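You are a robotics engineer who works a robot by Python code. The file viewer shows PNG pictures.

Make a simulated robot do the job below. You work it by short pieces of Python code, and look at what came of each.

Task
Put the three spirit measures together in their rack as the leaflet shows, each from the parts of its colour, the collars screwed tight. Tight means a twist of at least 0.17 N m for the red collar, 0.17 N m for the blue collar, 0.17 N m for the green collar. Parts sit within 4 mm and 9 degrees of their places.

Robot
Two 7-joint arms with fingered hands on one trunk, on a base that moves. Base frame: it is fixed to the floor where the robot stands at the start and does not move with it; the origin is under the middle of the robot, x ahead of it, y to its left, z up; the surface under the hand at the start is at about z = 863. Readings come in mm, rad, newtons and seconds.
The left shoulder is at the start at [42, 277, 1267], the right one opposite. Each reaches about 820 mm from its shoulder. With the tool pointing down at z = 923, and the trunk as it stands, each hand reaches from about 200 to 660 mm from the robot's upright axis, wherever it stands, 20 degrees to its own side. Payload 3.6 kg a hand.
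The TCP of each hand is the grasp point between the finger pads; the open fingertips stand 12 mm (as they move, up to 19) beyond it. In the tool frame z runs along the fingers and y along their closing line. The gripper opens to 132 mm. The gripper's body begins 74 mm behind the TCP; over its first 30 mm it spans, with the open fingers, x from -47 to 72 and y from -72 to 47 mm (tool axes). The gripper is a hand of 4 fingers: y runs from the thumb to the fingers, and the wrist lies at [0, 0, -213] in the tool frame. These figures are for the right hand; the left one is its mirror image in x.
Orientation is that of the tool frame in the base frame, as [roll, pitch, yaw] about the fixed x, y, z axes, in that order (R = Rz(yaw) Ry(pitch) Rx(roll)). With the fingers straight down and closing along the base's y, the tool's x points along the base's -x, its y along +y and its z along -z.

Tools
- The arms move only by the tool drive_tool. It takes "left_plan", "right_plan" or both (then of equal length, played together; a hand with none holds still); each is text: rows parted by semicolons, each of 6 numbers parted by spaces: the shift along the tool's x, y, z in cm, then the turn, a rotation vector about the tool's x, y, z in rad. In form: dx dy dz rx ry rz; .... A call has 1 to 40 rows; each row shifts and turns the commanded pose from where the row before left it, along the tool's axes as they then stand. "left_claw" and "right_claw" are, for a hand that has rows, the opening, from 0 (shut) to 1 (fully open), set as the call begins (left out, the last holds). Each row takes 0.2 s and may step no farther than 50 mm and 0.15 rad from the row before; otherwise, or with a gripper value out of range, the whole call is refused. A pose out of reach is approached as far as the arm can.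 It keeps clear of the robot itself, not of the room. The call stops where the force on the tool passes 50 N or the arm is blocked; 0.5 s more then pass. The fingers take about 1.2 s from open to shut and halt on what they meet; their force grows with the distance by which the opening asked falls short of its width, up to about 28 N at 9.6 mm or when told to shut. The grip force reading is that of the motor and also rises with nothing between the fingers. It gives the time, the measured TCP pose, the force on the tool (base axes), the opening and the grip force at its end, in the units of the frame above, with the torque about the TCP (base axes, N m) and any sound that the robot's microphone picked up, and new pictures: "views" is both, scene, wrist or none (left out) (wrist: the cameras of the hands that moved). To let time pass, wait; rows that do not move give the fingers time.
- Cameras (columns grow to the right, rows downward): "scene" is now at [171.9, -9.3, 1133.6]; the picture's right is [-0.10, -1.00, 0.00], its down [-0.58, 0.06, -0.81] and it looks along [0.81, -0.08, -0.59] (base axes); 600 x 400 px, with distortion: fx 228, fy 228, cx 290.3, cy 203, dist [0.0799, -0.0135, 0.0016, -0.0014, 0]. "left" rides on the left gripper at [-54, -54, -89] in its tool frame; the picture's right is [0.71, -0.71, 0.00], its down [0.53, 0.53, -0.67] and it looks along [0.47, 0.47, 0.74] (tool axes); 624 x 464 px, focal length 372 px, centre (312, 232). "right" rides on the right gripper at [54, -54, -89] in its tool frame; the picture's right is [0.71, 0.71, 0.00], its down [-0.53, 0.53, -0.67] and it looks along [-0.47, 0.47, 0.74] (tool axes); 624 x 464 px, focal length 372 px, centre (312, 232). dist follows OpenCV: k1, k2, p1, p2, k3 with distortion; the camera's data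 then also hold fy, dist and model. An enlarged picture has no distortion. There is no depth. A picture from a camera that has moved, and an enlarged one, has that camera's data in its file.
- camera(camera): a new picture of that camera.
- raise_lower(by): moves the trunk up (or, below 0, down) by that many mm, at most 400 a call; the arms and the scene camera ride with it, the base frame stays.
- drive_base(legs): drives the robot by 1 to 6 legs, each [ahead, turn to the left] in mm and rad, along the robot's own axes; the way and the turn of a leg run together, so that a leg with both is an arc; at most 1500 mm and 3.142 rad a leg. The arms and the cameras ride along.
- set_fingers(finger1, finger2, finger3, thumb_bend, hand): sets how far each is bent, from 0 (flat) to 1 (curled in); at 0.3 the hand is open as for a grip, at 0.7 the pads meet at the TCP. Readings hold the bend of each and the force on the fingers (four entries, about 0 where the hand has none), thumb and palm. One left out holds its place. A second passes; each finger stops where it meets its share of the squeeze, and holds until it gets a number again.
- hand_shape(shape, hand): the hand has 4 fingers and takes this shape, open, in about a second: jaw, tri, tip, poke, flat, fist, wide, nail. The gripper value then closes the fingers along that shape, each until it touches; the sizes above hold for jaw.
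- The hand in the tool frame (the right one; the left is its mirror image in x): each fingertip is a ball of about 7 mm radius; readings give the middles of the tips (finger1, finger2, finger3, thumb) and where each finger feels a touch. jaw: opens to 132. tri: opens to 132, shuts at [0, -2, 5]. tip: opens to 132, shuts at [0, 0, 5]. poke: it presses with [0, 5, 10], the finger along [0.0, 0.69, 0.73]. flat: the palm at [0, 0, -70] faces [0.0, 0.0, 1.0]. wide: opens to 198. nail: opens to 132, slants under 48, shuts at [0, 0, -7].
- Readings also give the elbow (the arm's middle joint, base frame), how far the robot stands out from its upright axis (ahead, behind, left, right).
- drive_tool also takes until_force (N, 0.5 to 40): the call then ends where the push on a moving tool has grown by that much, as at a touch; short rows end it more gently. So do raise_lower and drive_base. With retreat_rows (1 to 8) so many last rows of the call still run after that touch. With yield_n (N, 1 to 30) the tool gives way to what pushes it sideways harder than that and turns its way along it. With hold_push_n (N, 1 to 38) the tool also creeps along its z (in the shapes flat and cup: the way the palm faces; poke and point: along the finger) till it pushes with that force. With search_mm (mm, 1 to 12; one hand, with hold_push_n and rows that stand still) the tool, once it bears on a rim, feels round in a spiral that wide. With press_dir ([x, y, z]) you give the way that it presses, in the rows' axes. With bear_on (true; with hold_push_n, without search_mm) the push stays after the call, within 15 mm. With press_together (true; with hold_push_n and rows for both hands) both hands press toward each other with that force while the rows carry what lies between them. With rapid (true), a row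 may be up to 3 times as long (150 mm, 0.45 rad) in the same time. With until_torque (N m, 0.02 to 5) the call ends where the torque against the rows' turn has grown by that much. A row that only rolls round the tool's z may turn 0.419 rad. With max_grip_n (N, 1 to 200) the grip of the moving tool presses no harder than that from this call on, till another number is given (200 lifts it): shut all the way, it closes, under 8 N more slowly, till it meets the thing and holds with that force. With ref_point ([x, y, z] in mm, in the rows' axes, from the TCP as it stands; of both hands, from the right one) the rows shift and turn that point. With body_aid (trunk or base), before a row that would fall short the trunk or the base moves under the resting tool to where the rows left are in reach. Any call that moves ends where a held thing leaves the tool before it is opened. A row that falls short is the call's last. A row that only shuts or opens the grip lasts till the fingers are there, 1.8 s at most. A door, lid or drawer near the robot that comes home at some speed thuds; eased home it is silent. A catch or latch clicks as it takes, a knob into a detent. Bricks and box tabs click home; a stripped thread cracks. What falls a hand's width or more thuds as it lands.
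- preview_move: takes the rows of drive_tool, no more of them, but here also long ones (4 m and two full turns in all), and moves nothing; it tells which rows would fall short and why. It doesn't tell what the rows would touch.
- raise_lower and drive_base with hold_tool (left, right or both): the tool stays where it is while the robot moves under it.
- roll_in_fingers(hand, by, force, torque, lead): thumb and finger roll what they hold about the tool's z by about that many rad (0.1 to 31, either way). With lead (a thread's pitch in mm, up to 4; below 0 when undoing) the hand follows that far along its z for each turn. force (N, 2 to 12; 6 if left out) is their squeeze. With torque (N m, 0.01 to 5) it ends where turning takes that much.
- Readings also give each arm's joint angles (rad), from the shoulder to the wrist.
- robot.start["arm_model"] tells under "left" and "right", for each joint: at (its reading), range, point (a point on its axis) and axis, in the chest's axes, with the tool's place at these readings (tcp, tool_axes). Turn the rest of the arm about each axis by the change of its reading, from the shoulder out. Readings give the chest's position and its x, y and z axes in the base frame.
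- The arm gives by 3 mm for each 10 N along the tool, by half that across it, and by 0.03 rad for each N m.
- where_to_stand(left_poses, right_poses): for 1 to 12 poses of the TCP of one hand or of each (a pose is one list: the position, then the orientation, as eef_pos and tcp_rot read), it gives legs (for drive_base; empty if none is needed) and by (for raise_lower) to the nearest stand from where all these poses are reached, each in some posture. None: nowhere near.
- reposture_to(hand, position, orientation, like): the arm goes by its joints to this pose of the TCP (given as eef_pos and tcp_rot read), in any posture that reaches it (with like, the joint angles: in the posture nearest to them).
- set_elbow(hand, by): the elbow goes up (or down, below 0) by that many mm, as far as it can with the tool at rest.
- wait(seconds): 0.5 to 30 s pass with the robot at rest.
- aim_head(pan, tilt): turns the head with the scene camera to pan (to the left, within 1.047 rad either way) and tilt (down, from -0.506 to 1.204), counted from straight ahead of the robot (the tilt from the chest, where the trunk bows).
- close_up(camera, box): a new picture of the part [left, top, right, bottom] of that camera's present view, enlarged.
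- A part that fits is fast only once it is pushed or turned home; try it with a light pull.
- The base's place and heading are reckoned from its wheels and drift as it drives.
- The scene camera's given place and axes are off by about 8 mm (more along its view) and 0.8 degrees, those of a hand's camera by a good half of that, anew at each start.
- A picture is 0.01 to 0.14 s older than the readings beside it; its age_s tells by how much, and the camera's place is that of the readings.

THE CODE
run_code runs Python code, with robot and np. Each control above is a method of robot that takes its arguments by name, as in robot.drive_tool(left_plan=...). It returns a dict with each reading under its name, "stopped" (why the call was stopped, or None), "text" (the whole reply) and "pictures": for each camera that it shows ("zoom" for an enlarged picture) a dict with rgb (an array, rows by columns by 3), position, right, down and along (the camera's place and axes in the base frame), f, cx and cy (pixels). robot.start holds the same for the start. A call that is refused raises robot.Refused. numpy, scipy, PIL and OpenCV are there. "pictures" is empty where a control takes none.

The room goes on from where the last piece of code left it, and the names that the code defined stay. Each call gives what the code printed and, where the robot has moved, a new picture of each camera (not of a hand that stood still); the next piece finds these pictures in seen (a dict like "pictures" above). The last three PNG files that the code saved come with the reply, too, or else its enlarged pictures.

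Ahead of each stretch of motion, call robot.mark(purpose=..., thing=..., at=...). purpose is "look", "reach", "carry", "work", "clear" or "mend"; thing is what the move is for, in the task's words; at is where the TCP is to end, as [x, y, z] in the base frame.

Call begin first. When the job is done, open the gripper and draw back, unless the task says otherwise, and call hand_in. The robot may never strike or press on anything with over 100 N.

Request:
begin()

```text
The code runs in /workdir/runs/start0.
time_s: 0.0
left_eef_pos: [455.1, 236.2, 1183.0]
left_tcp_rot: [3.141, -0.001, 3.141]
left_ft_force: [-0.1, -0.1, -0.7]
left_wrist_torque: [0.01, -0.02, 0.01]
left_width: 131.8
left_gripper_force: 0.0
left_shape: jaw
left_bend: [0.3, 0.3, 0.3, 0.3]
left_finger forces: [0.0, 0.0, 0.1, 0.1, 0.1, 0.0]
left_fingertips: [[-72.6, 0.1, 4.6], [-0.4, 73.7, 5.6], [73.3, -0.5, 5.0], [0.3, -73.4, 4.8]]
left_joint angles: [1.517, 1.052, -1.038, 1.733, -1.363, 1.808, -0.529]
left_elbow: [285.1, 462.1, 1325.4]
right_eef_pos: [491.2, -204.0, 1117.4]
right_tcp_rot: [3.141, -0.003, -3.141]
right_ft_force: [-0.2, -0.9, 0.1]
right_wrist_torque: [-0.01, 0.05, -0.02]
right_width: 131.7
right_gripper_force: 0.1
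right_shape: jaw
right_bend: [0.3, 0.3, 0.3, 0.3]
right_finger forces: [0.0, 0.0, 0.1, 0.1, 0.0, 0.0]
right_fingertips: [[72.0, 0.0, 5.3], [-0.2, 72.1, 5.9], [-71.4, 0.2, 4.7], [0.3, -74.2, 5.3]]
right_joint angles: [1.522, 0.918, -1.222, 1.6, -1.44, 1.639, 2.574]
right_elbow: [310.3, -430.1, 1306.7]
trunk travel left (down, up): [-525.0, 151.0]
robot x, y, heading: [0.1, 1.2, 0.004]
stands out: [572.0, 250.0, 531.0, 494.0]
chest position: [3.7, -0.3, 1248.0]
chest axes: [[1.0, 0.0, -0.0076], [0.0, 1.0, 0.0], [0.0076, 0.0, 1.0]]
head pan, tilt: [-0.098, 0.627]
at 0 s; pictures: scene, right, left
```

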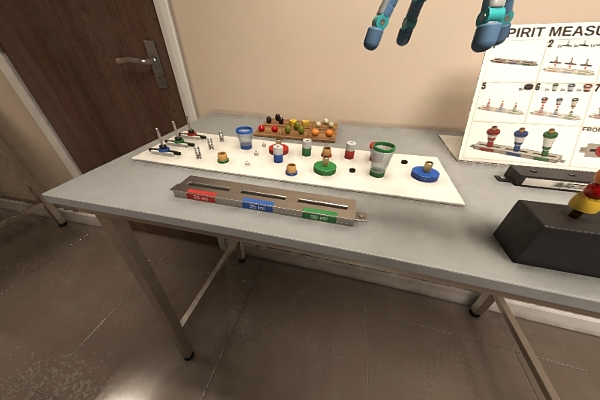

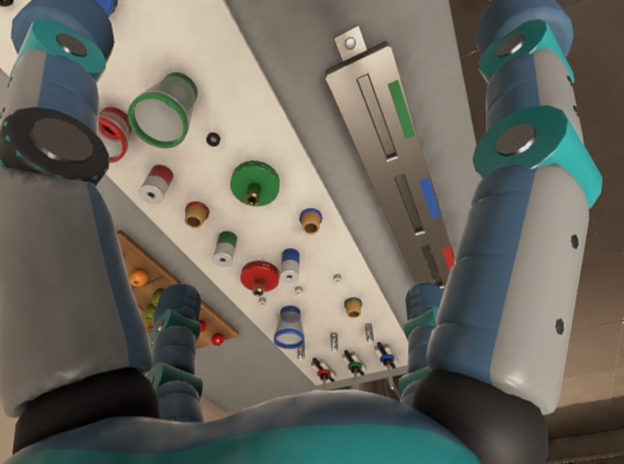

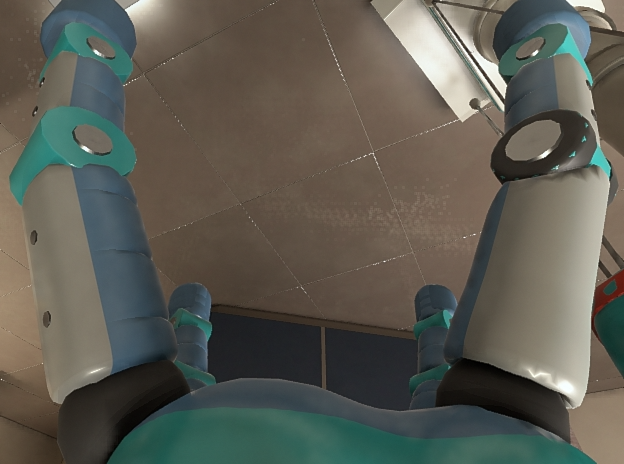

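```python
import numpy as np
from PIL import Image
print(robot.start.keys())
def save(p,name): Image.fromarray(np.asarray(p['rgb']).astype('uint8')).save(name)
r=robot.close_up(camera='scene',box=[450,10,600,170])
print(r['text']); print(r['pictures']['zoom']['rgb'].shape)
save(r['pictures']['zoom'],'a.png')
r=robot.close_up(camera='scene',box=[130,105,300,220])
save(r['pictures']['zoom'],'b.png')
r=robot.close_up(camera='scene',box=[280,115,450,230])
save(r['pictures']['zoom'],'c.png')
print(robot.start['arm_model'])
```

```text
dict_keys(['stopped', 'text', 'time_s', 'left_eef_pos', 'left_tcp_rot', 'left_ft_force', 'left_wrist_torque', 'left_width', 'left_gripper_force', 'left_shape', 'left_bend', 'left_finger forces', 'left_fingertips', 'left_joint angles', 'left_elbow', 'right_eef_pos', 'right_tcp_rot', 'right_ft_force', 'right_wrist_torque', 'right_width', 'right_gripper_force', 'right_shape', 'right_bend', 'right_finger forces', 'right_fingertips', 'right_joint angles', 'right_elbow', 'trunk travel left (down, up)', 'robot x, y, heading', 'stands out', 'chest position', 'chest axes', 'head pan, tilt', 'pictures', 'arm_model'])
2.63 times; it has an f, cx and cy of its own
(396, 600, 3)
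{'left': {'at': [1.51739, 1.05331, -1.03882, 1.73364, -1.36258, 1.80746, -0.52918], 'range': [[-1.15192, 2.96706], [-0.40143, 2.56563], [-2.56563, 2.56563], [0.03491, 2.51327], [-2.86234, 2.86234], [-2.00713, 2.00713], [-3.00197, 3.00197]], 'point': [[18.8, 214.6, 1.5], [38.8, 277.0, 19.7], [107.0, 339.2, 35.2], [284.0, 462.9, 79.2], [352.9, 401.2, 107.2], [448.8, 236.9, 153.9], [449.2, 236.9, 98.9]], 'axis': [[0.0003, -0.9553, -0.2955], [0.0525, -0.2951, 0.954], [-0.7283, -0.665, -0.1656], [0.3014, -0.0937, -0.9489], [-0.4893, 0.8389, -0.2383], [0.863, 0.5052, 0.0064], [-0.0075, 0.0001, 1.0]], 'slides': [False, False, False, False, False, False, False], 'tcp': [450.4, 236.8, -59.0], 'tool_axes': [[-1.0, -0.0004, -0.0075], [-0.0004, 1.0, -0.0001], [0.0075, -0.0001, -1.0]]}, 'right': {'at': [1.52245, 0.91857, -1.22138, 1.60047, -1.43955, 1.63869, 2.57401], 'range': [[-1.15192, 2.96706], [-0.40143, 2.56563], [-2.56563, 2.56563], [0.03491, 2.51327], [-2.86234, 2.86234], [-2.00713, 2.00713], [-3.00197, 3.00197]], 'point': [[18.8, -214.6, 1.5], [38.8, -277.0, 19.8], [115.0, -329.9, 32.4], [309.0, -429.4, 64.0], [382.7, -367.6, 74.6], [487.7, -202.9, 88.6], [488.1, -202.9, 33.6]], 'axis': [[-0.0003, -0.9553, 0.2955], [-0.0475, -0.2952, -0.9543], [0.8137, -0.5656, 0.1345], [-0.1538, 0.0137, 0.988], [0.5363, 0.841, 0.0718], [-0.8429, 0.5381, -0.0062], [0.0073, 0.0, -1.0]], 'slides': [False, False, False, False, False, False, False], 'tcp': [489.3, -202.9, -124.3], 'tool_axes': [[-1.0, 0.0005, -0.0073], [0.0005, 1.0, 0.0], [0.0073, 0.0, -1.0]]}}
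at 0 s; pictures: a.png, b.png, c.png
```

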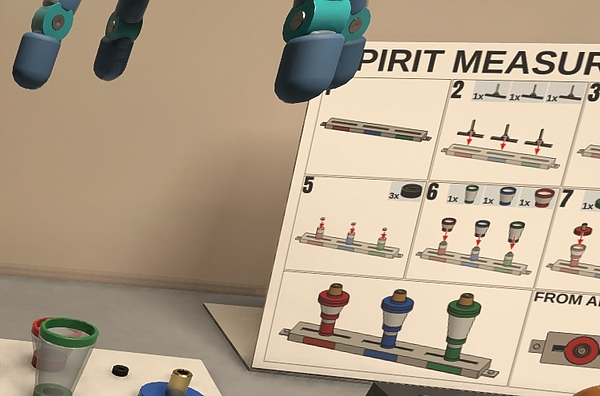

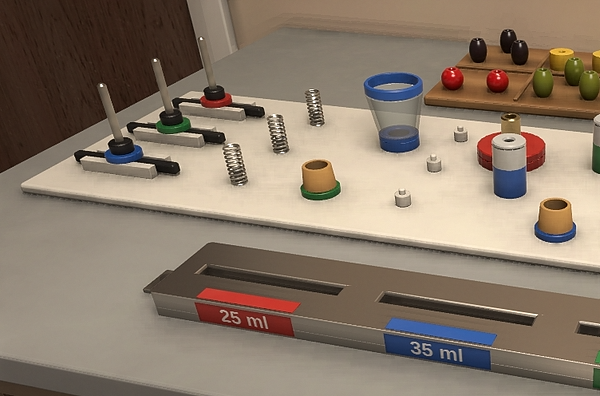

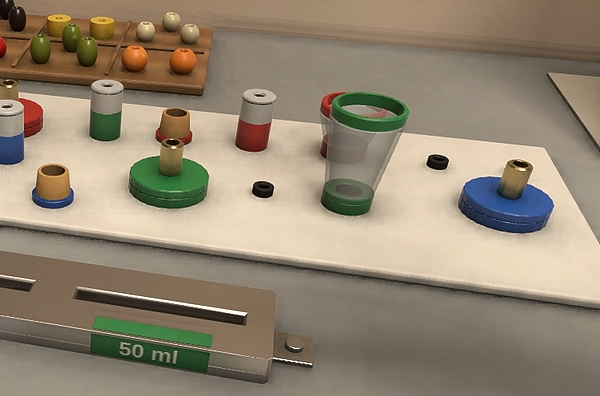

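```python
robot.mark(purpose='look',thing='leaflet',at=[491,-204,1117])
r=robot.aim_head(pan=-0.75,tilt=0.35)
print(r['text'])
save(r['pictures']['scene'],'a.png')
```

```text
time_s: 1.4
left_eef_pos: [455.3, 236.2, 1182.6]
left_tcp_rot: [3.141, -0.001, 3.141]
left_ft_force: [-0.2, 0.3, 0.0]
left_wrist_torque: [-0.04, 0.02, -0.01]
left_width: 131.8
left_gripper_force: 0.0
left_shape: jaw
left_bend: [0.3, 0.3, 0.3, 0.3]
left_finger forces: [0.0, 0.0, 0.0, 0.1, 0.0, 0.1]
left_fingertips: [[-72.6, 0.1, 4.6], [-0.4, 73.7, 5.6], [73.3, -0.5, 5.0], [0.3, -73.4, 4.8]]
left_joint angles: [1.517, 1.052, -1.038, 1.733, -1.363, 1.808, -0.531]
left_elbow: [285.1, 462.1, 1325.4]
right_eef_pos: [491.4, -204.0, 1117.0]
right_tcp_rot: [3.141, -0.003, -3.141]
right_ft_force: [-0.1, 0.2, -0.5]
right_wrist_torque: [0.01, 0.0, -0.03]
right_width: 131.7
right_gripper_force: 0.2
right_shape: jaw
right_bend: [0.3, 0.3, 0.3, 0.3]
right_finger forces: [0.0, 0.0, 0.0, 0.1, 0.0, 0.0]
right_fingertips: [[72.0, 0.0, 5.3], [-0.2, 72.1, 5.9], [-71.4, 0.2, 4.7], [0.3, -74.2, 5.3]]
right_joint angles: [1.522, 0.918, -1.222, 1.599, -1.44, 1.639, 2.573]
right_elbow: [310.3, -430.1, 1306.7]
trunk travel left (down, up): [-525.0, 151.0]
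robot x, y, heading: [0.1, 1.2, 0.004]
stands out: [572.0, 250.0, 531.0, 494.0]
chest position: [3.7, -0.3, 1248.0]
chest axes: [[1.0, 0.0, -0.0076], [0.0, 1.0, 0.0], [0.0076, 0.0, 1.0]]
head pan, tilt: [-0.749, 0.351]
at 1 s; pictures: scene, a.png
```

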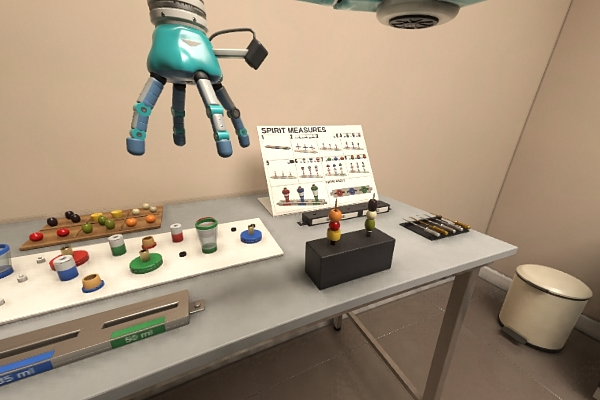

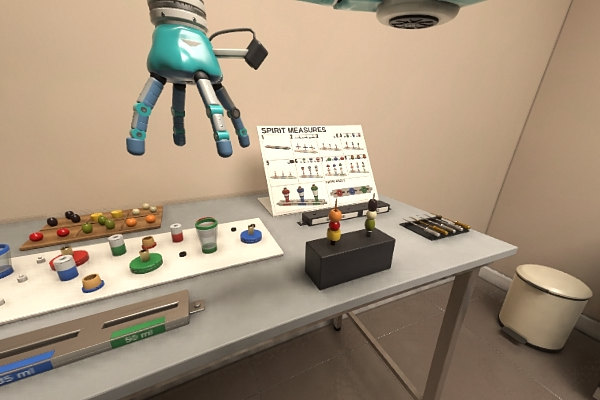

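```python
def zoom(cam,box,name=None,scale=1):
    r=robot.close_up(camera=cam,box=box)
    p=r['pictures']['zoom']
    if name:
        im=Image.fromarray(np.asarray(p['rgb']).astype('uint8'))
        if scale!=1: im=im.resize((int(im.width*scale),int(im.height*scale)),Image.LANCZOS)
        im.save(name)
    return p
zoom('scene',[250,120,390,220],'a.png',2)
zoom('scene',[255,125,325,175],'b.png',2)
zoom('scene',[310,125,380,175],'c.png',2);
```

```text
at 1 s; pictures: a.png, b.png, c.png
```

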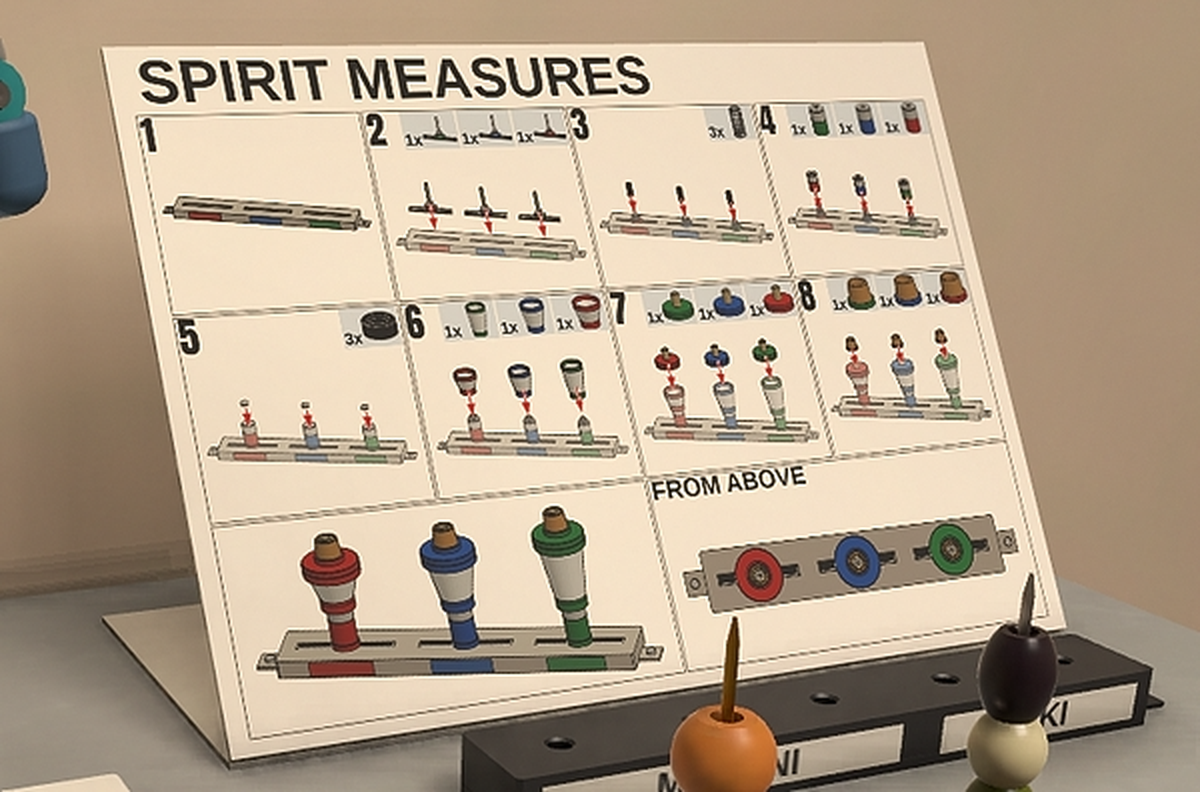

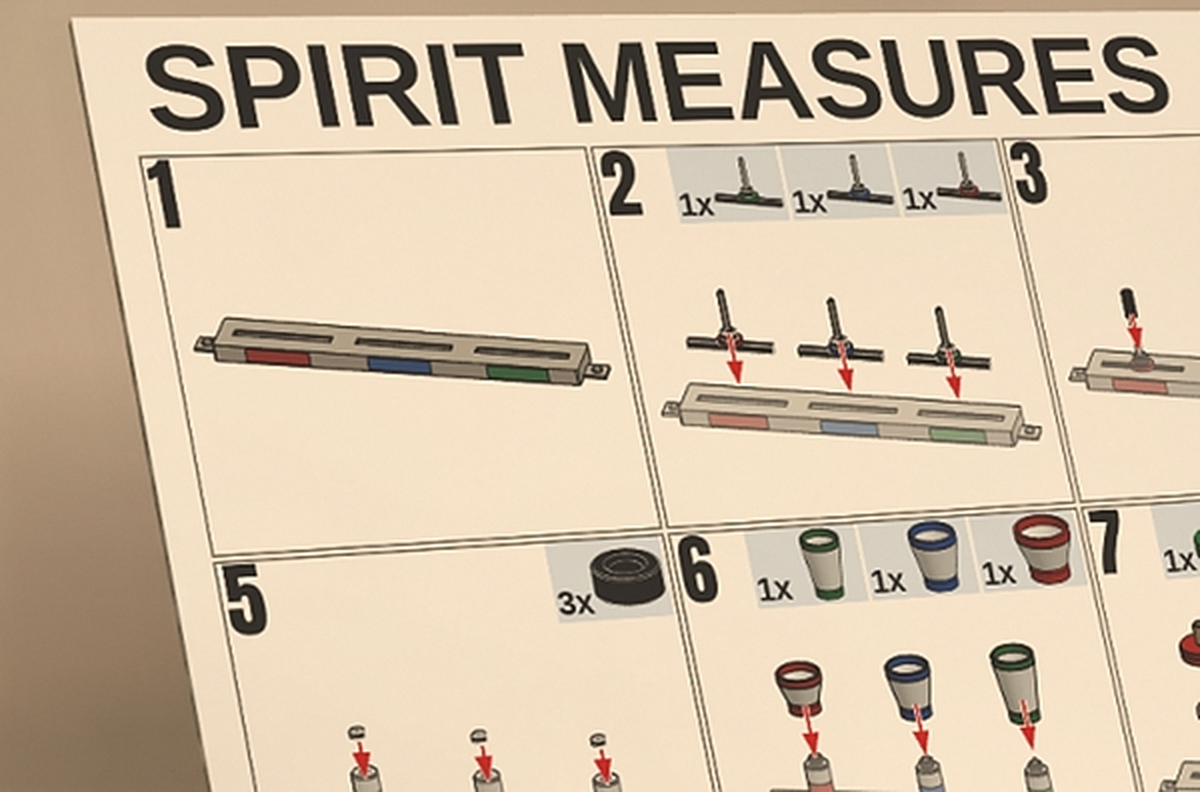

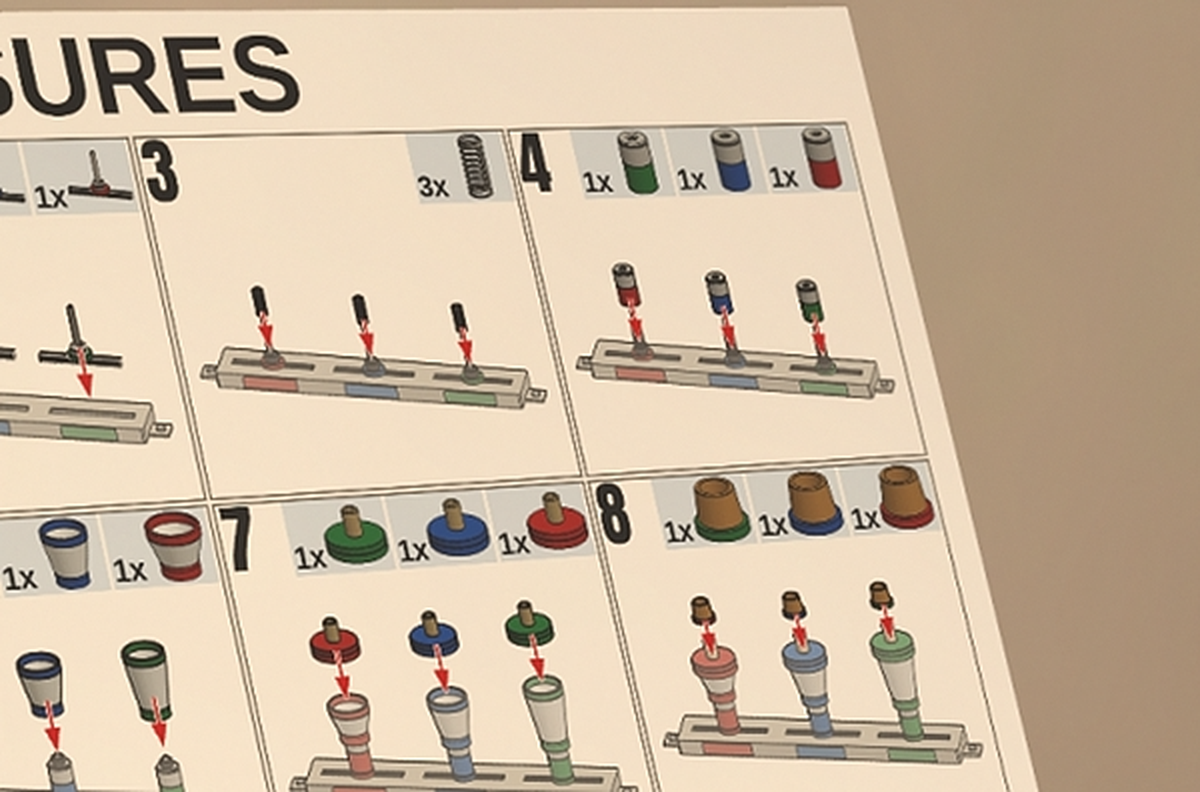

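```python
zoom('scene',[262,155,332,210],'a.png',2)
zoom('scene',[315,170,385,210],'b.png',2)
zoom('scene',[160,205,280,275],'c.png',2);
```

```text
at 1 s; pictures: a.png, b.png, c.png
```

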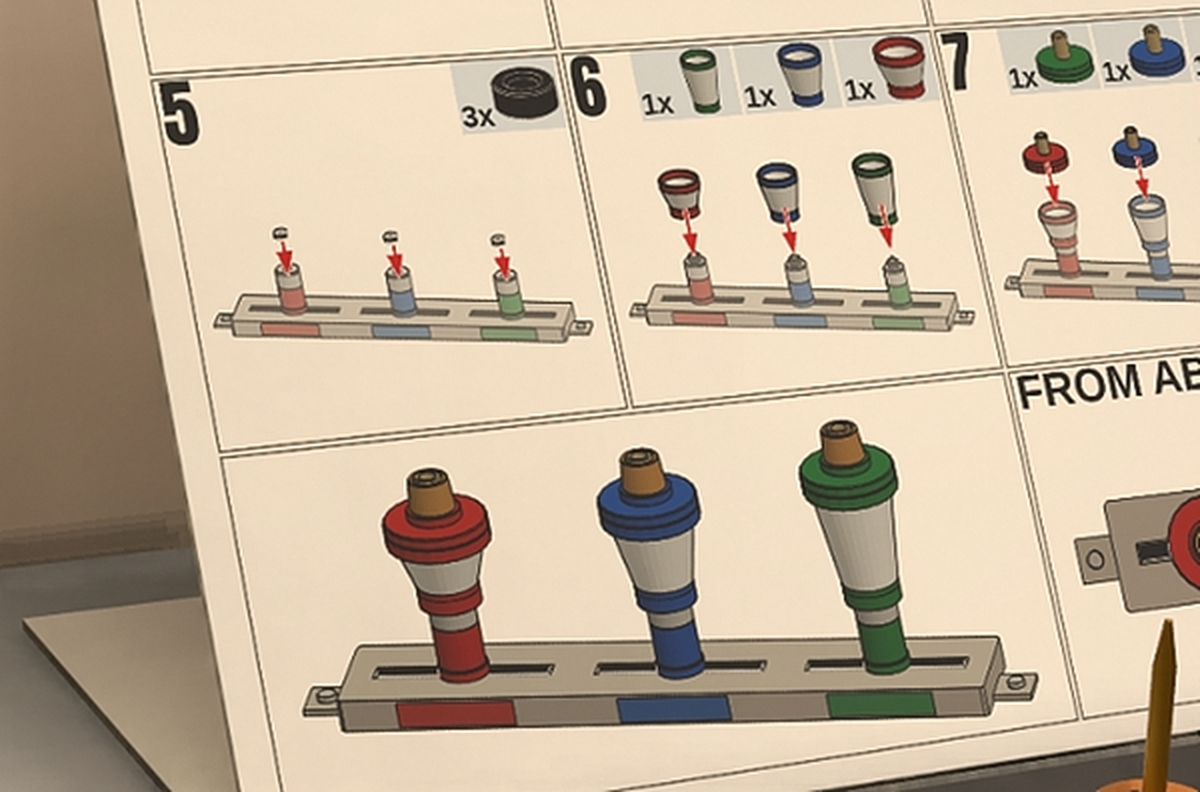

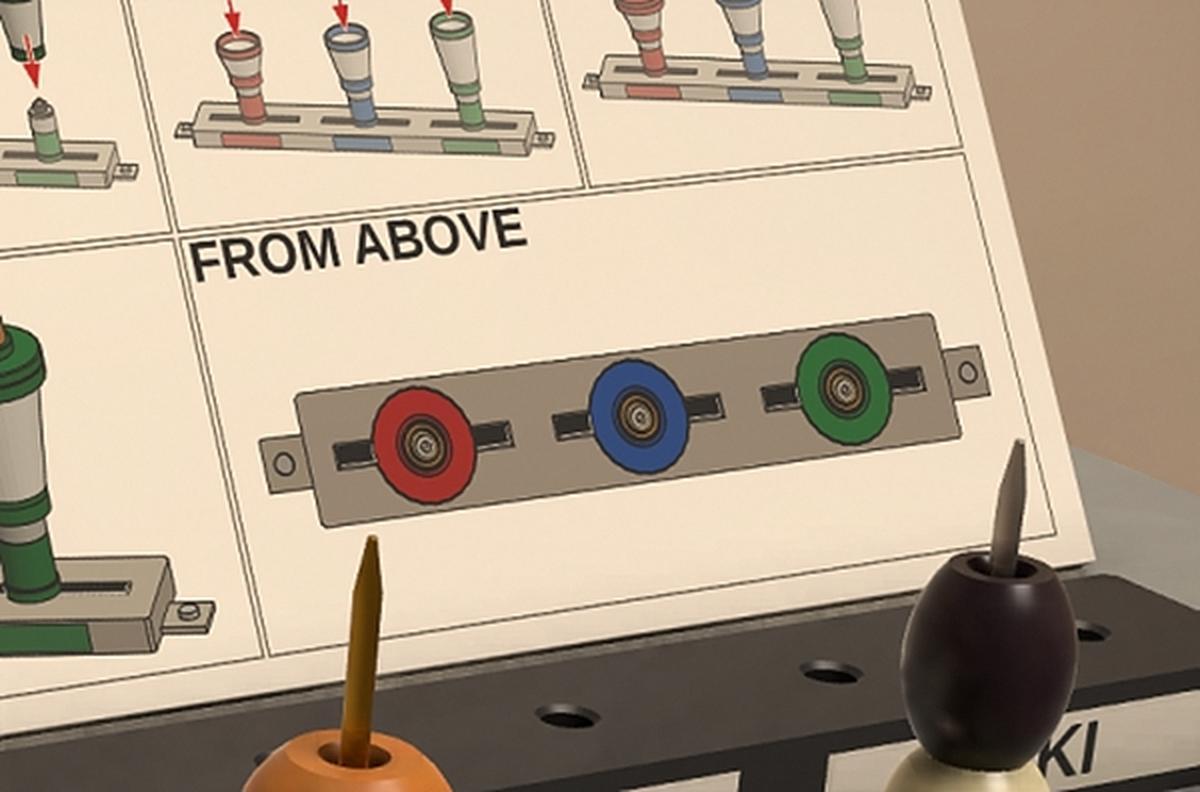

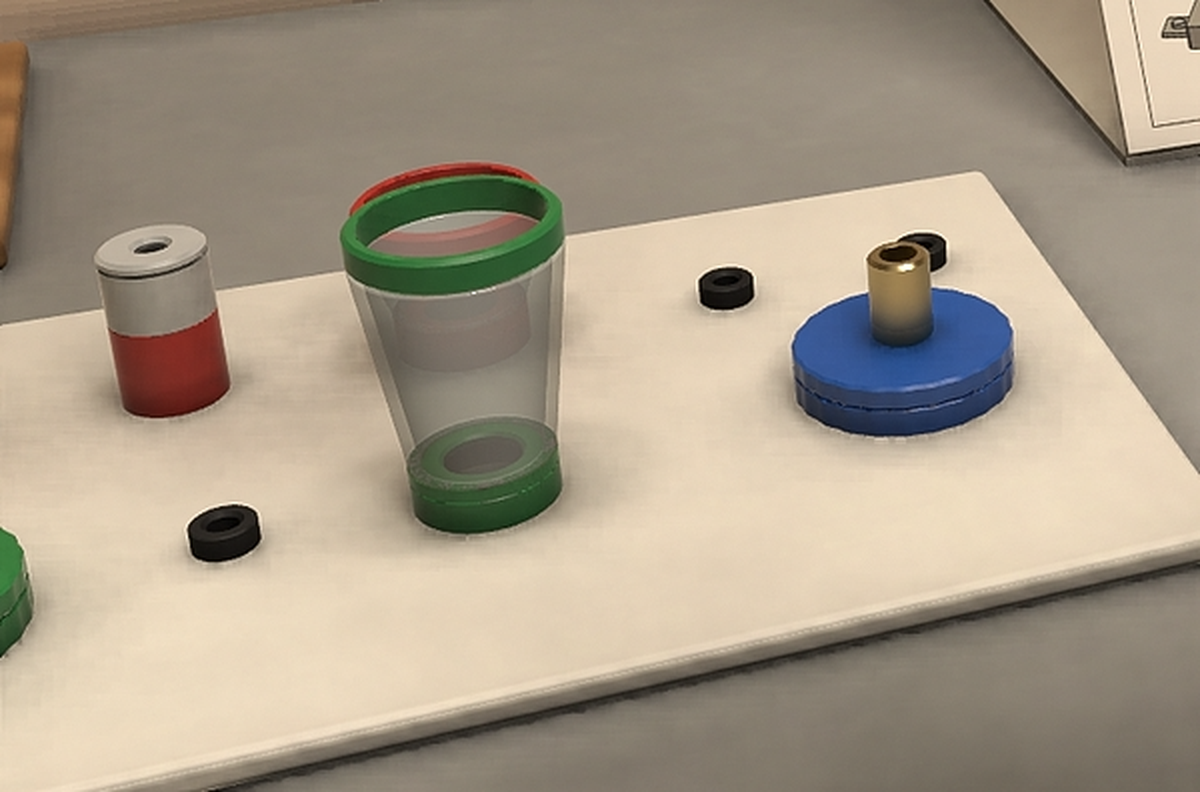

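```python
robot.mark(purpose='look',thing='parts and rack',at=[491,-204,1117])
r=robot.aim_head(pan=0.0,tilt=0.6)
S0=r['pictures']['scene']
print({k:v for k,v in S0.items() if k!='rgb'})
R0=robot.camera(camera='right')['pictures']['right']
print({k:v for k,v in R0.items() if k!='rgb'})
zoom('right',[230,240,430,400],'a.png',2)
zoom('right',[80,50,330,290],'b.png',2)
zoom('right',[300,20,500,300],'c.png',2);
```

```text
{'position': array([1.7330e+02, 1.0000e-01, 1.1361e+03]), 'right': array([ 6.e-04, -1.e+00,  0.e+00]), 'down': array([-5.659e-01, -3.000e-04, -8.244e-01]), 'along': array([ 8.244e-01,  5.000e-04, -5.659e-01]), 'f': 228.0, 'cx': 290.3, 'cy': 203.0, 'fy': 228.0, 'dist': array([ 0.0799, -0.0135,  0.0016, -0.0014,  0.    ]), 'model': 'radial', 'age_s': 0.03}
{'position': array([ 438.7, -256.1, 1206.8]), 'right': array([-7.056e-01,  7.086e-01,  5.000e-04]), 'down': array([0.5284, 0.5256, 0.6667]), 'along': array([ 0.4721,  0.4708, -0.7454]), 'f': 371.7, 'cx': 312.0, 'cy': 232.0, 'age_s': 0.04}
at 3 s; pictures: scene, a.png, b.png, c.png
```

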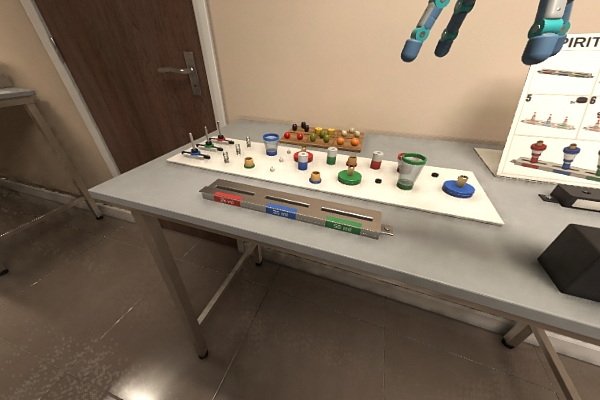

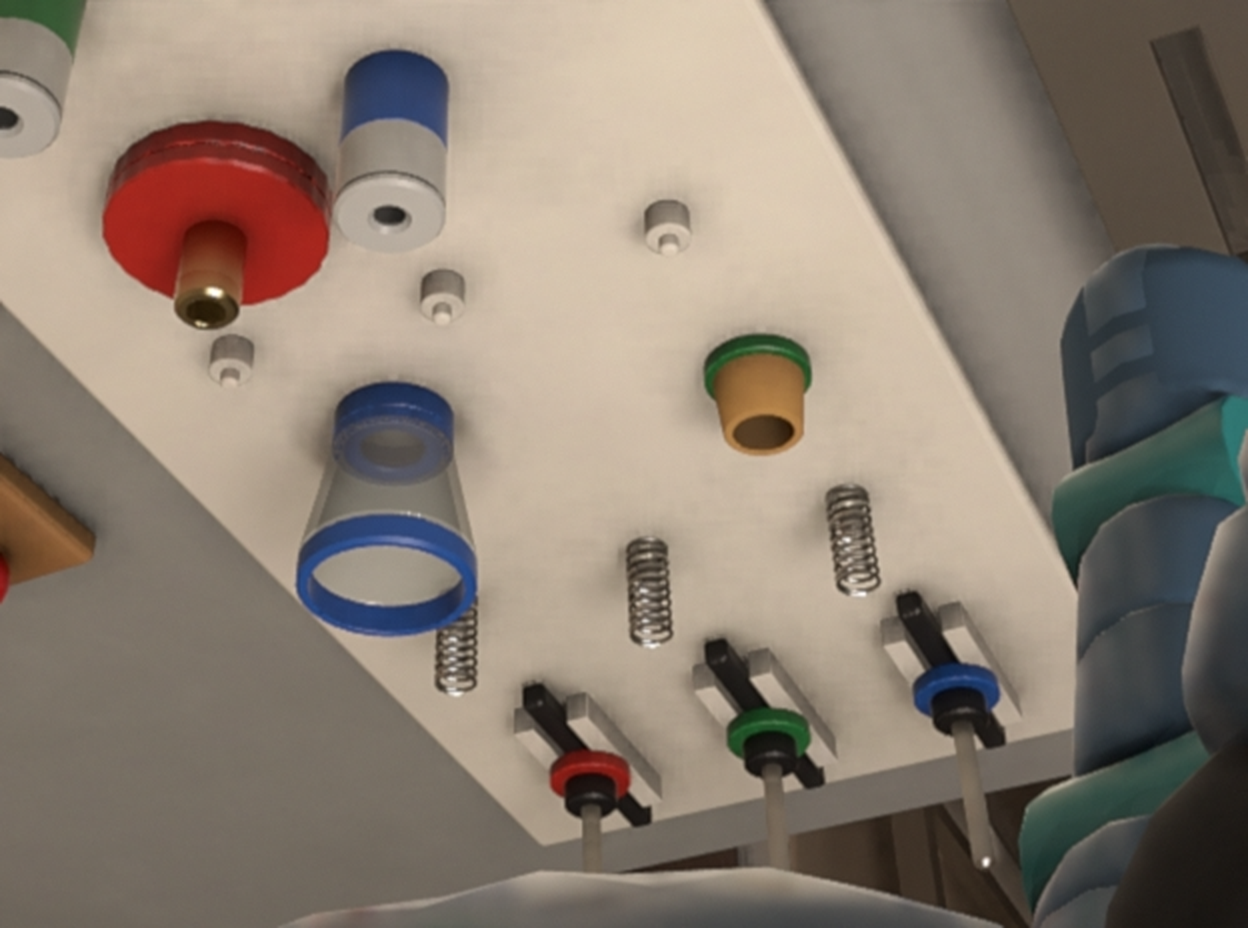

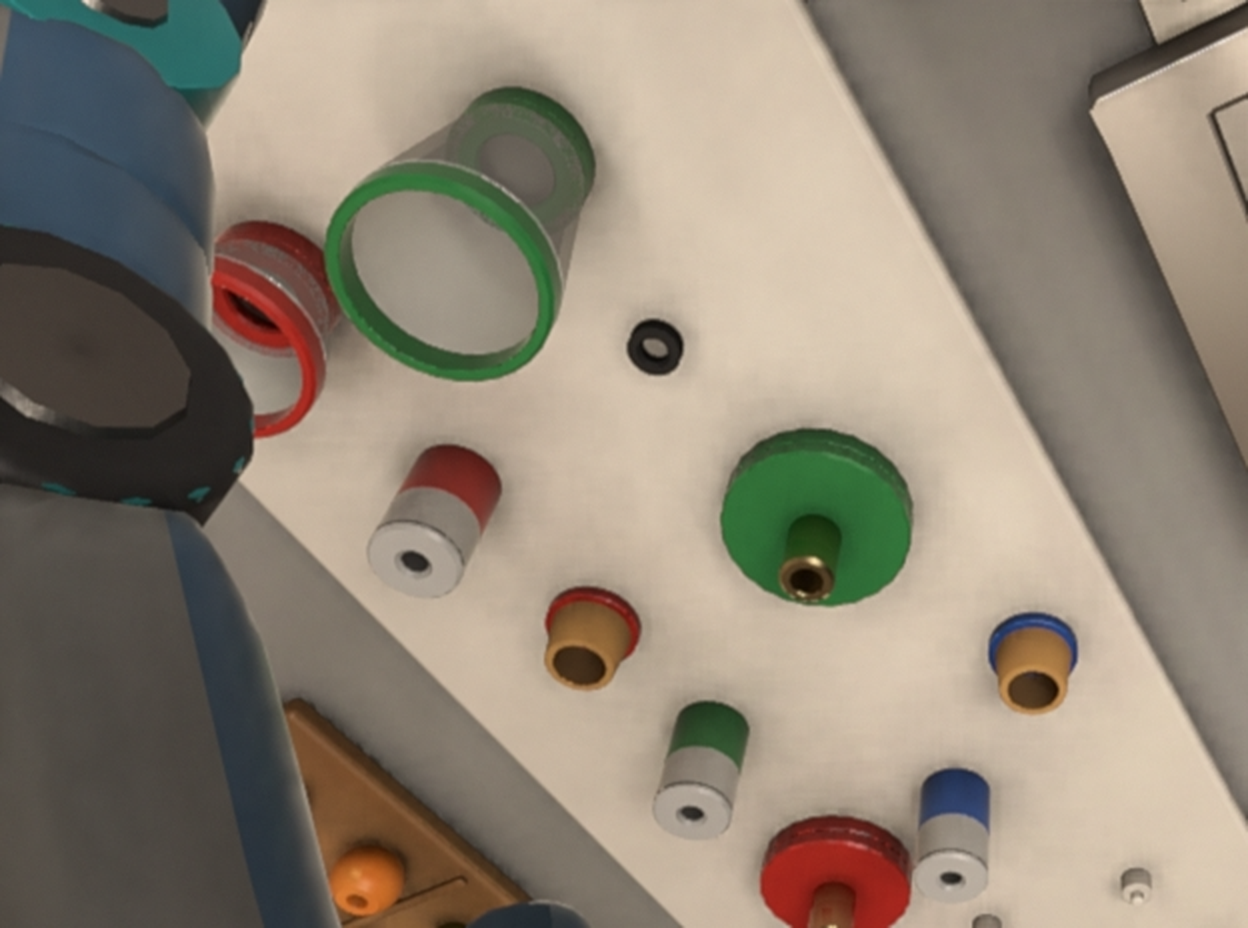

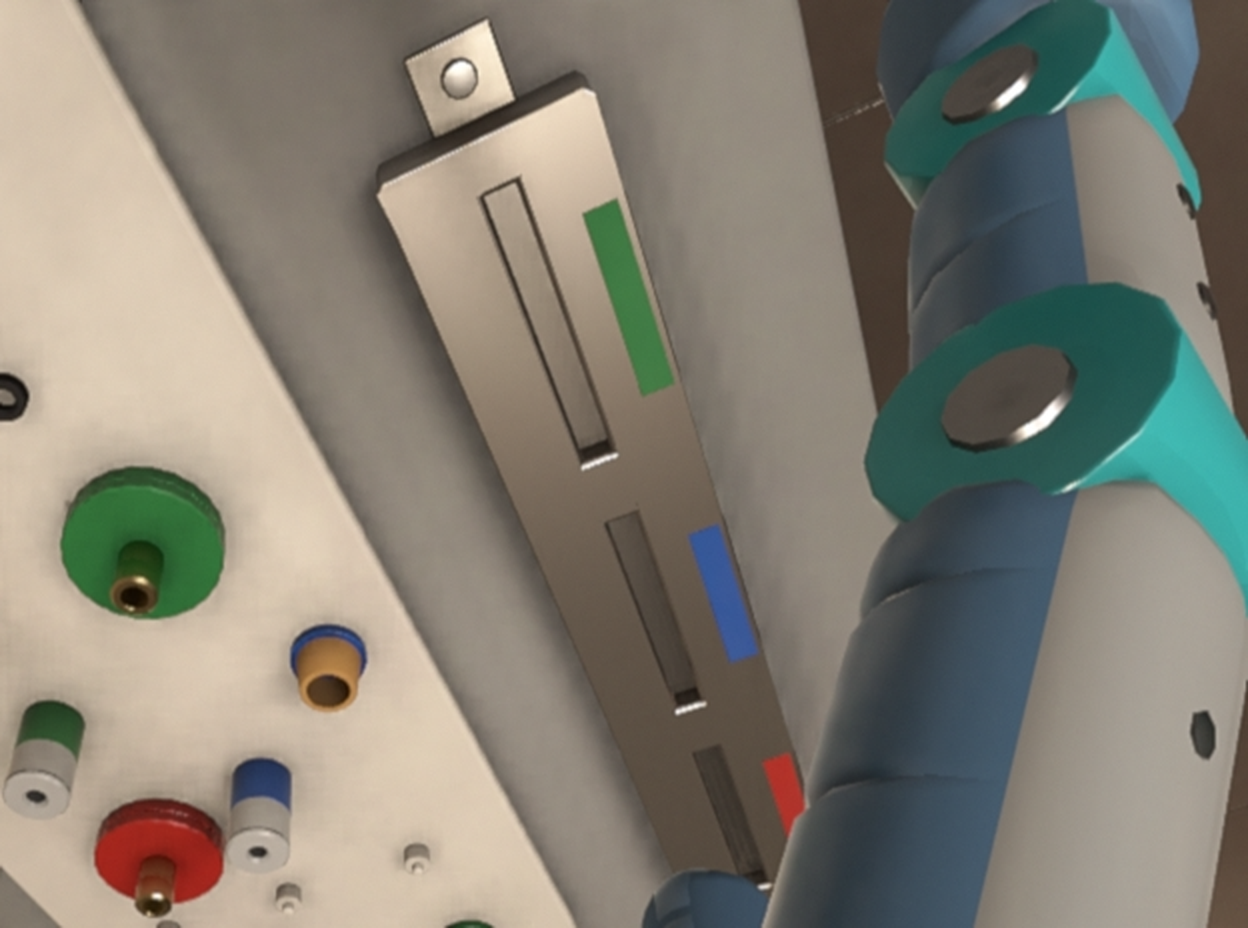

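```python
import cv2, pickle
from PIL import ImageDraw
from scipy.spatial.transform import Rotation as Rot
np.set_printoptions(precision=2,suppress=True,linewidth=160)
def ray(p,u,v):
    f=p['f']; fy=p.get('fy',f)
    if 'dist' in p and p['dist'] is not None and np.any(p['dist']):
        K=np.array([[f,0,p['cx']],[0,fy,p['cy']],[0,0,1.]])
        x,y=cv2.undistortPointsIter(np.array([[[u,v]]],float),K,np.array(p['dist'],float),None,None,(3,100,1e-9))[0,0]
    else: x,y=(u-p['cx'])/f,(v-p['cy'])/fy
    d=np.array(p['along'])+x*np.array(p['right'])+y*np.array(p['down'])
    return np.array(p['position'],float),d/np.linalg.norm(d)
def onz(p,u,v,z):
    o,d=ray(p,u,v); return o+d*(z-o[2])/d[2]
def proj(p,P):
    P=np.asarray(P,float)-np.array(p['position'])
    z=P@np.array(p['along']); x=P@np.array(p['right'])/z; y=P@np.array(p['down'])/z
    if 'dist' in p and p['dist'] is not None and np.any(p['dist']):
        k1,k2,p1,p2,k3=p['dist']; r2=x*x+y*y; s=1+k1*r2+k2*r2**2+k3*r2**3
        x,y=x*s+2*p1*x*y+p2*(r2+2*x*x), y*s+p1*(r2+2*y*y)+2*p2*x*y
    return np.stack([p['cx']+p['f']*x,p['cy']+p.get('fy',p['f'])*y],-1)
def tri(rays):
    A=np.zeros((3,3));b=np.zeros(3)
    for o,d in rays:
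        M=np.eye(3)-np.outer(d,d);A+=M;b+=M@o
    P=np.linalg.solve(A,b)
    return P,[np.linalg.norm((np.eye(3)-np.outer(d,d))@(P-o)) for o,d in rays]
def show(p,name,scale=2,grid=50,pts=None):
    im=Image.fromarray(np.asarray(p['rgb']).astype('uint8'))
    im=im.resize((int(im.width*scale),int(im.height*scale)),Image.LANCZOS)
    d=ImageDraw.Draw(im)
    if pts is not None:
        for q in pts:
            x,y=(np.array(q)+0.5)*scale-0.5; d.line([x-5,y,x+5,y],fill=(255,0,255)); d.line([x,y-5,x,y+5],fill=(255,0,255))
    im.save(name)
Z1=zoom('scene',[160,115,280,195],'a.png',2)
Z2=zoom('scene',[260,130,380,210],'b.png',2)
Z3=zoom('scene',[370,140,490,220],'c.png',2)
for Z in (Z1,Z2,Z3): print({k:v for k,v in Z.items() if k!='rgb'})
for n,(u,v) in dict(rackL=(203,190),rackR=(380,228),plB=(196,157),collB=(457,193),trayFR=(503,221),trayFL=(167,160),tableFL=(89,190),tableF=(560,320)).items():
    print(n,onz(S0,u,v,868))
```

```text
{'position': array([ 173.3,    0.1, 1136.1]), 'right': array([ 0., -1.,  0.]), 'down': array([-0.57, -0.  , -0.82]), 'along': array([ 0.82,  0.  , -0.57]), 'f': 1138.6, 'cx': 642.4, 'cy': 435.1, 'age_s': 0.03}
{'position': array([ 173.3,    0.1, 1136.1]), 'right': array([ 0., -1.,  0.]), 'down': array([-0.57, -0.  , -0.82]), 'along': array([ 0.82,  0.  , -0.57]), 'f': 1136.2, 'cx': 154.0, 'cy': 360.9, 'age_s': 0.03}
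{'position': array([ 173.3,    0.1, 1136.1]), 'right': array([ 0., -1.,  0.]), 'down': array([-0.57, -0.  , -0.82]), 'along': array([ 0.82,  0.  , -0.57]), 'f': 1140.8, 'cx': -374.5, 'cy': 311.4, 'age_s': 0.03}
rackL [615.34 195.56 868.  ]
rackR [ 485.79 -158.93  868.  ]
plB [798.02 271.71 868.  ]
collB [ 602.64 -357.25  868.  ]
trayFR [ 508.32 -379.27  868.  ]
trayFL [774.98 342.22 868.  ]
tableFL [613.93 432.37 868.  ]
tableF [ 330.2  -306.75  868.  ]
at 3 s; pictures: a.png, b.png, c.png
```

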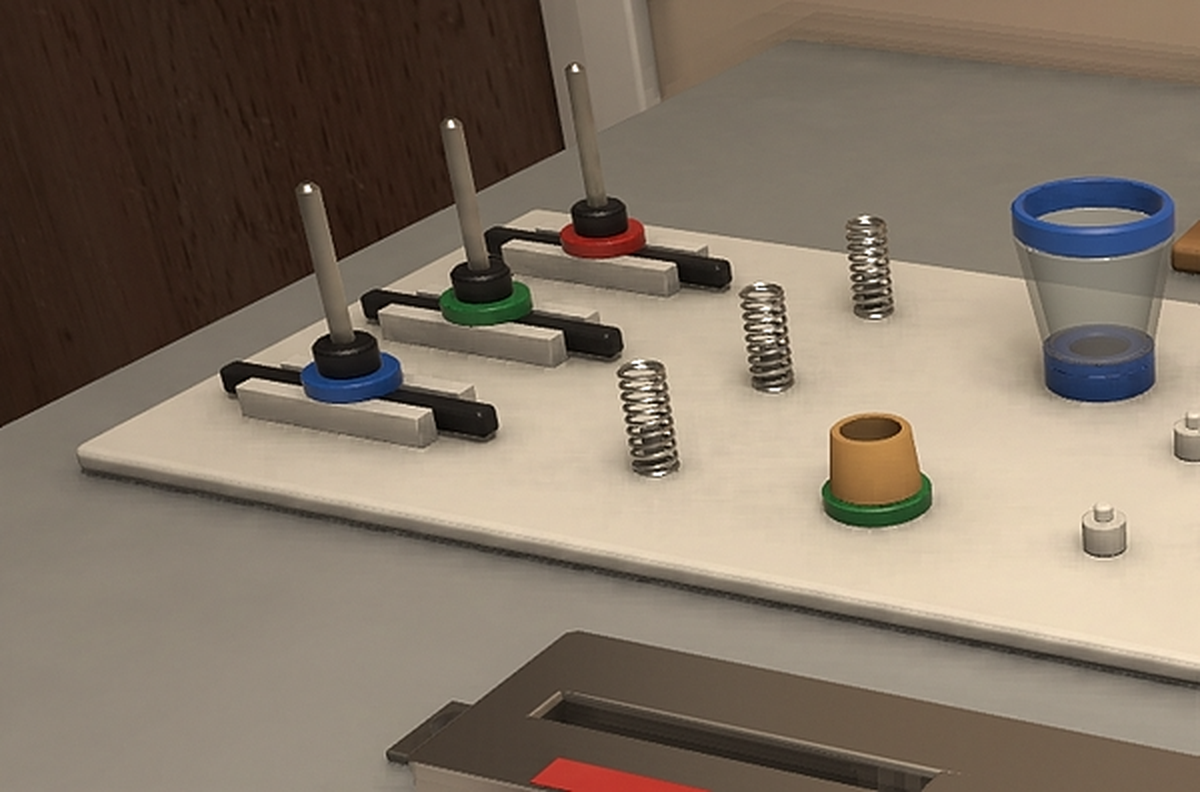

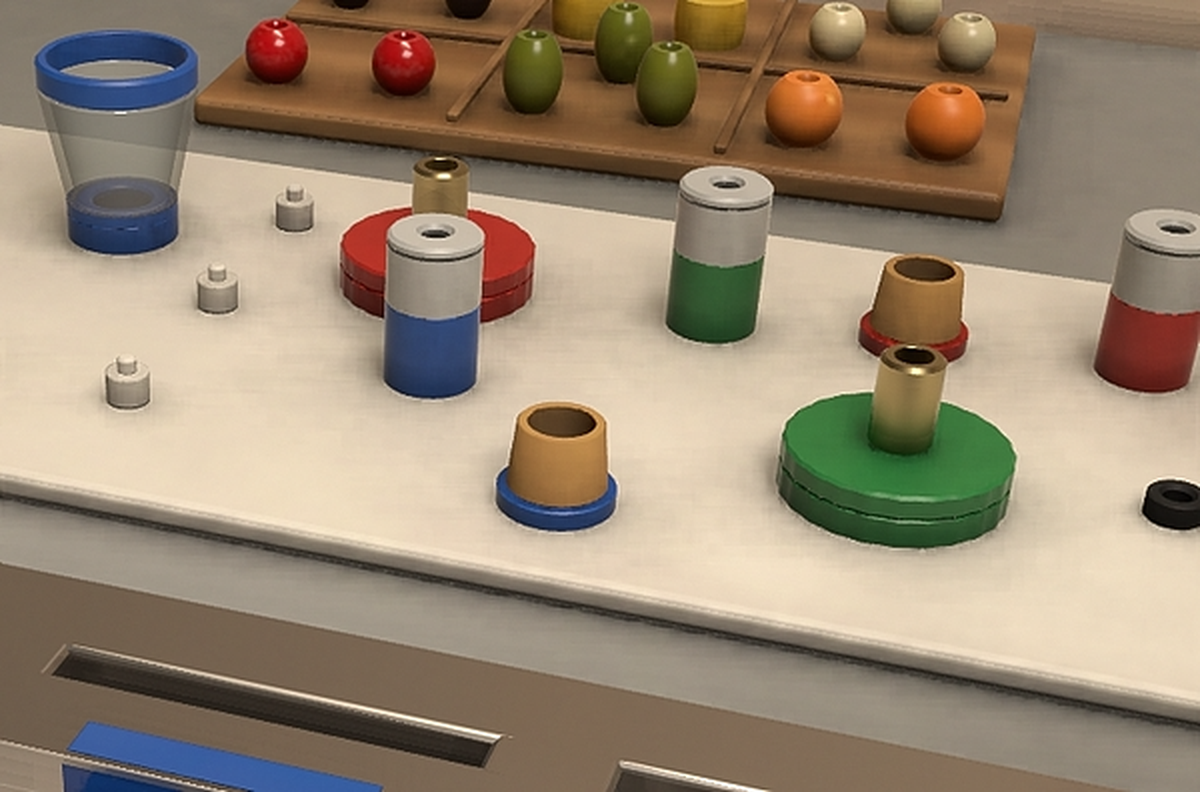

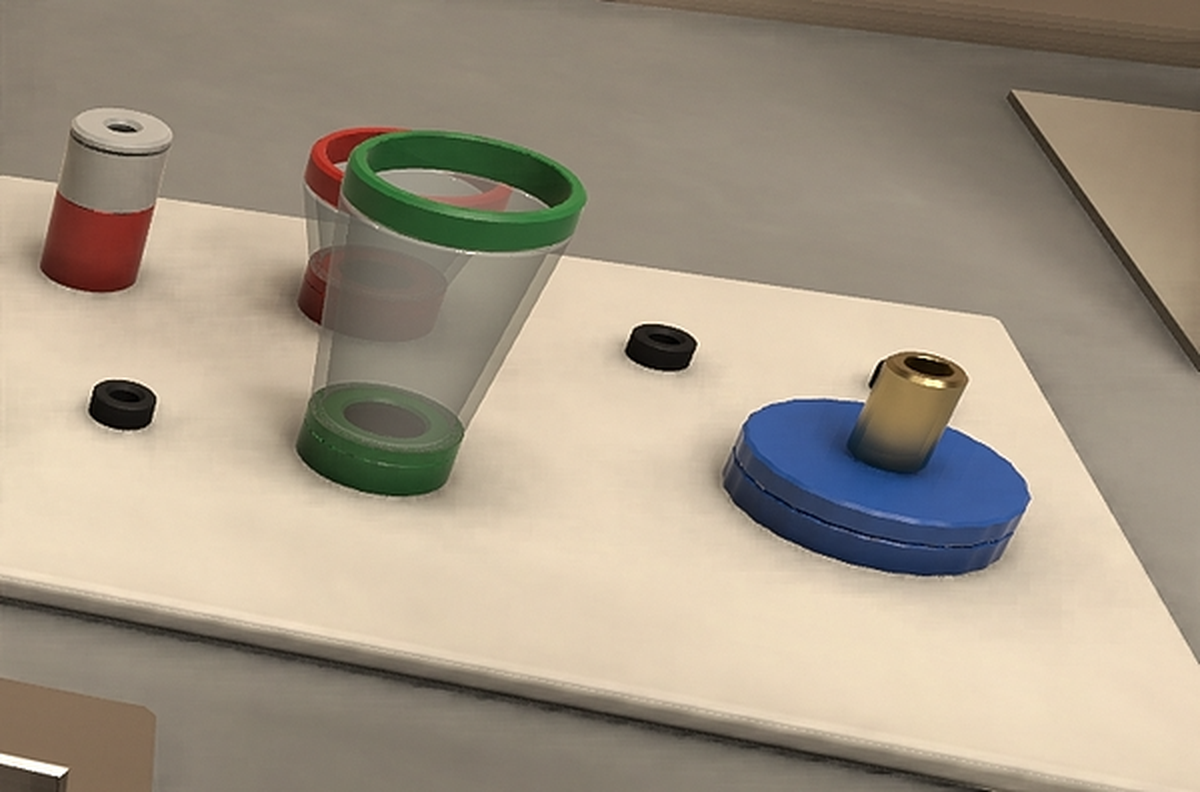

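```python
RZ1=zoom('right',[230,240,430,400])
RZ2=zoom('right',[80,50,330,290])
RZ3=zoom('right',[300,20,500,300])
def h(p,u,v): return ray(p,(u+0.5)/2-0.5,(v+0.5)/2-0.5)
M={
'plB_tip':[(Z1,307,186),(RZ1,986,863)],
'spr1_top':[(Z1,641,368),(RZ1,858,582)],
'spr2_top':[(Z1,762,291),(RZ1,651,634)],
'spr3_top':[(Z1,866,222),(RZ1,456,683)],
'corkG_top':[(Z1,870,428),(RZ1,763,433)],
'chB_top':[(Z1,1093,201),(RZ1,387,586)],
'peg1':[(Z1,1102,508),(RZ1,668,248)],
'bodyB_top':[(Z2,435,233),(RZ1,389,215)],
'collR_top':[(Z2,441,164),(RZ1,206,309)],
'bodyG_top':[(Z2,726,183),(RZ2,692,813)],
'corkR_top':[(Z2,924,268),(RZ2,579,664)],
'corkB_top':[(Z2,562,421),(RZ2,1032,690)],
'collG_top':[(Z2,914,357),(RZ2,806,579)],
'bodyR_top':[(Z3,122,126),(RZ2,414,561)],
'seal1_top':[(Z3,124,393),(RZ2,654,350)],
'chG_top':[(Z3,466,176),(RZ2,441,281)],
}
for k,v in M.items():
    P,e=tri([h(*a) for a in v]); print(k,P,np.round(e,1))
for k,(Z,u,v,z) in dict(seal2=(Z3,662,338,873),collB=(Z3,928,367,903),trayBR=(Z3,1000,318,868),trayBL=(Z1,535,209,868),trayFL=(Z1,80,455,868)).items():
    print(k,onz(Z,u/2,v/2,z))
for u,v in [(485,198),(521,178),(581,468),(617,456),(606,522),(637,511),(676,713),(705,705),(693,751),(718,744),(378,192),(593,92)]:
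    print(u,v,onz(RZ3,u/2,v/2,878))
for u,v in [(800,0),(875,410)]: print('edge',onz(RZ3,u/2,v/2,863))
for u,v in [(89,190),(200,222),(400,277),(560,320)]: print('edge',onz(S0,u,v,863))
```

```text
plB_tip [762.69 251.49 938.81] [9.4 9.4]
spr1_top [731.36 163.1  902.65] [8.4 8.4]
spr2_top [785.93 142.16 903.34] [8.2 8.2]
spr3_top [839.77 121.18 904.62] [8.3 8.3]
corkG_top [710.99 101.81 895.95] [7.3 7.3]
chB_top [787.66  48.89 928.48] [7.9 7.9]
peg1 [687.62  42.07 885.78] [6.5 6.5]
bodyB_top [698.13 -34.1  915.55] [5.9 5.9]
collR_top [752.51 -38.47 912.12] [6.4 6.4]
bodyG_top [ 728.18 -109.58  917.45] [5.3 5.3]
corkR_top [ 717.17 -160.18  899.97] [4.4 4.4]
corkB_top [636.35 -60.43 896.87] [4.9 4.9]
collG_top [ 640.2  -138.69  911.96] [3.9 3.9]
bodyR_top [ 699.08 -214.29  919.32] [3.5 3.5]
seal1_top [ 628.99 -200.04  884.48] [2.9 2.9]
chG_top [ 608.27 -248.91  947.05] [1.7 1.7]
seal2 [ 682.12 -351.02  873.  ]
collB [ 610.62 -361.5   903.  ]
trayBR [ 702.98 -450.51  868.  ]
trayBL [984.93 270.93 868.  ]
trayFL [771.49 341.77 868.  ]
485 198 [ 493.03 -145.26  878.  ]
521 178 [ 483.13 -142.54  878.  ]
581 468 [525.06 -62.46 878.  ]
617 456 [514.78 -58.05 878.  ]
606 522 [531.5  -41.15 878.  ]
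637 511 [522.15 -37.57 878.  ]
676 713 [563.07  43.02 878.  ]
705 705 [553.49  47.15 878.  ]
693 751 [569.63  63.46 878.  ]
718 744 [561.07  66.97 878.  ]
378 192 [ 511.75 -166.25  878.  ]
593 92 [ 457.33 -146.01  878.  ]
edge [ 409.05 -121.69  863.  ]
edge [452.34  -5.7  863.  ]
edge [622.15 440.43 863.  ]
edge [508.62 168.64 863.  ]
edge [ 386.55 -155.12  863.  ]
edge [ 333.13 -312.47  863.  ]
at 3 s; pictures: 022_zoom.png, 023_zoom.png, 024_zoom.png
```

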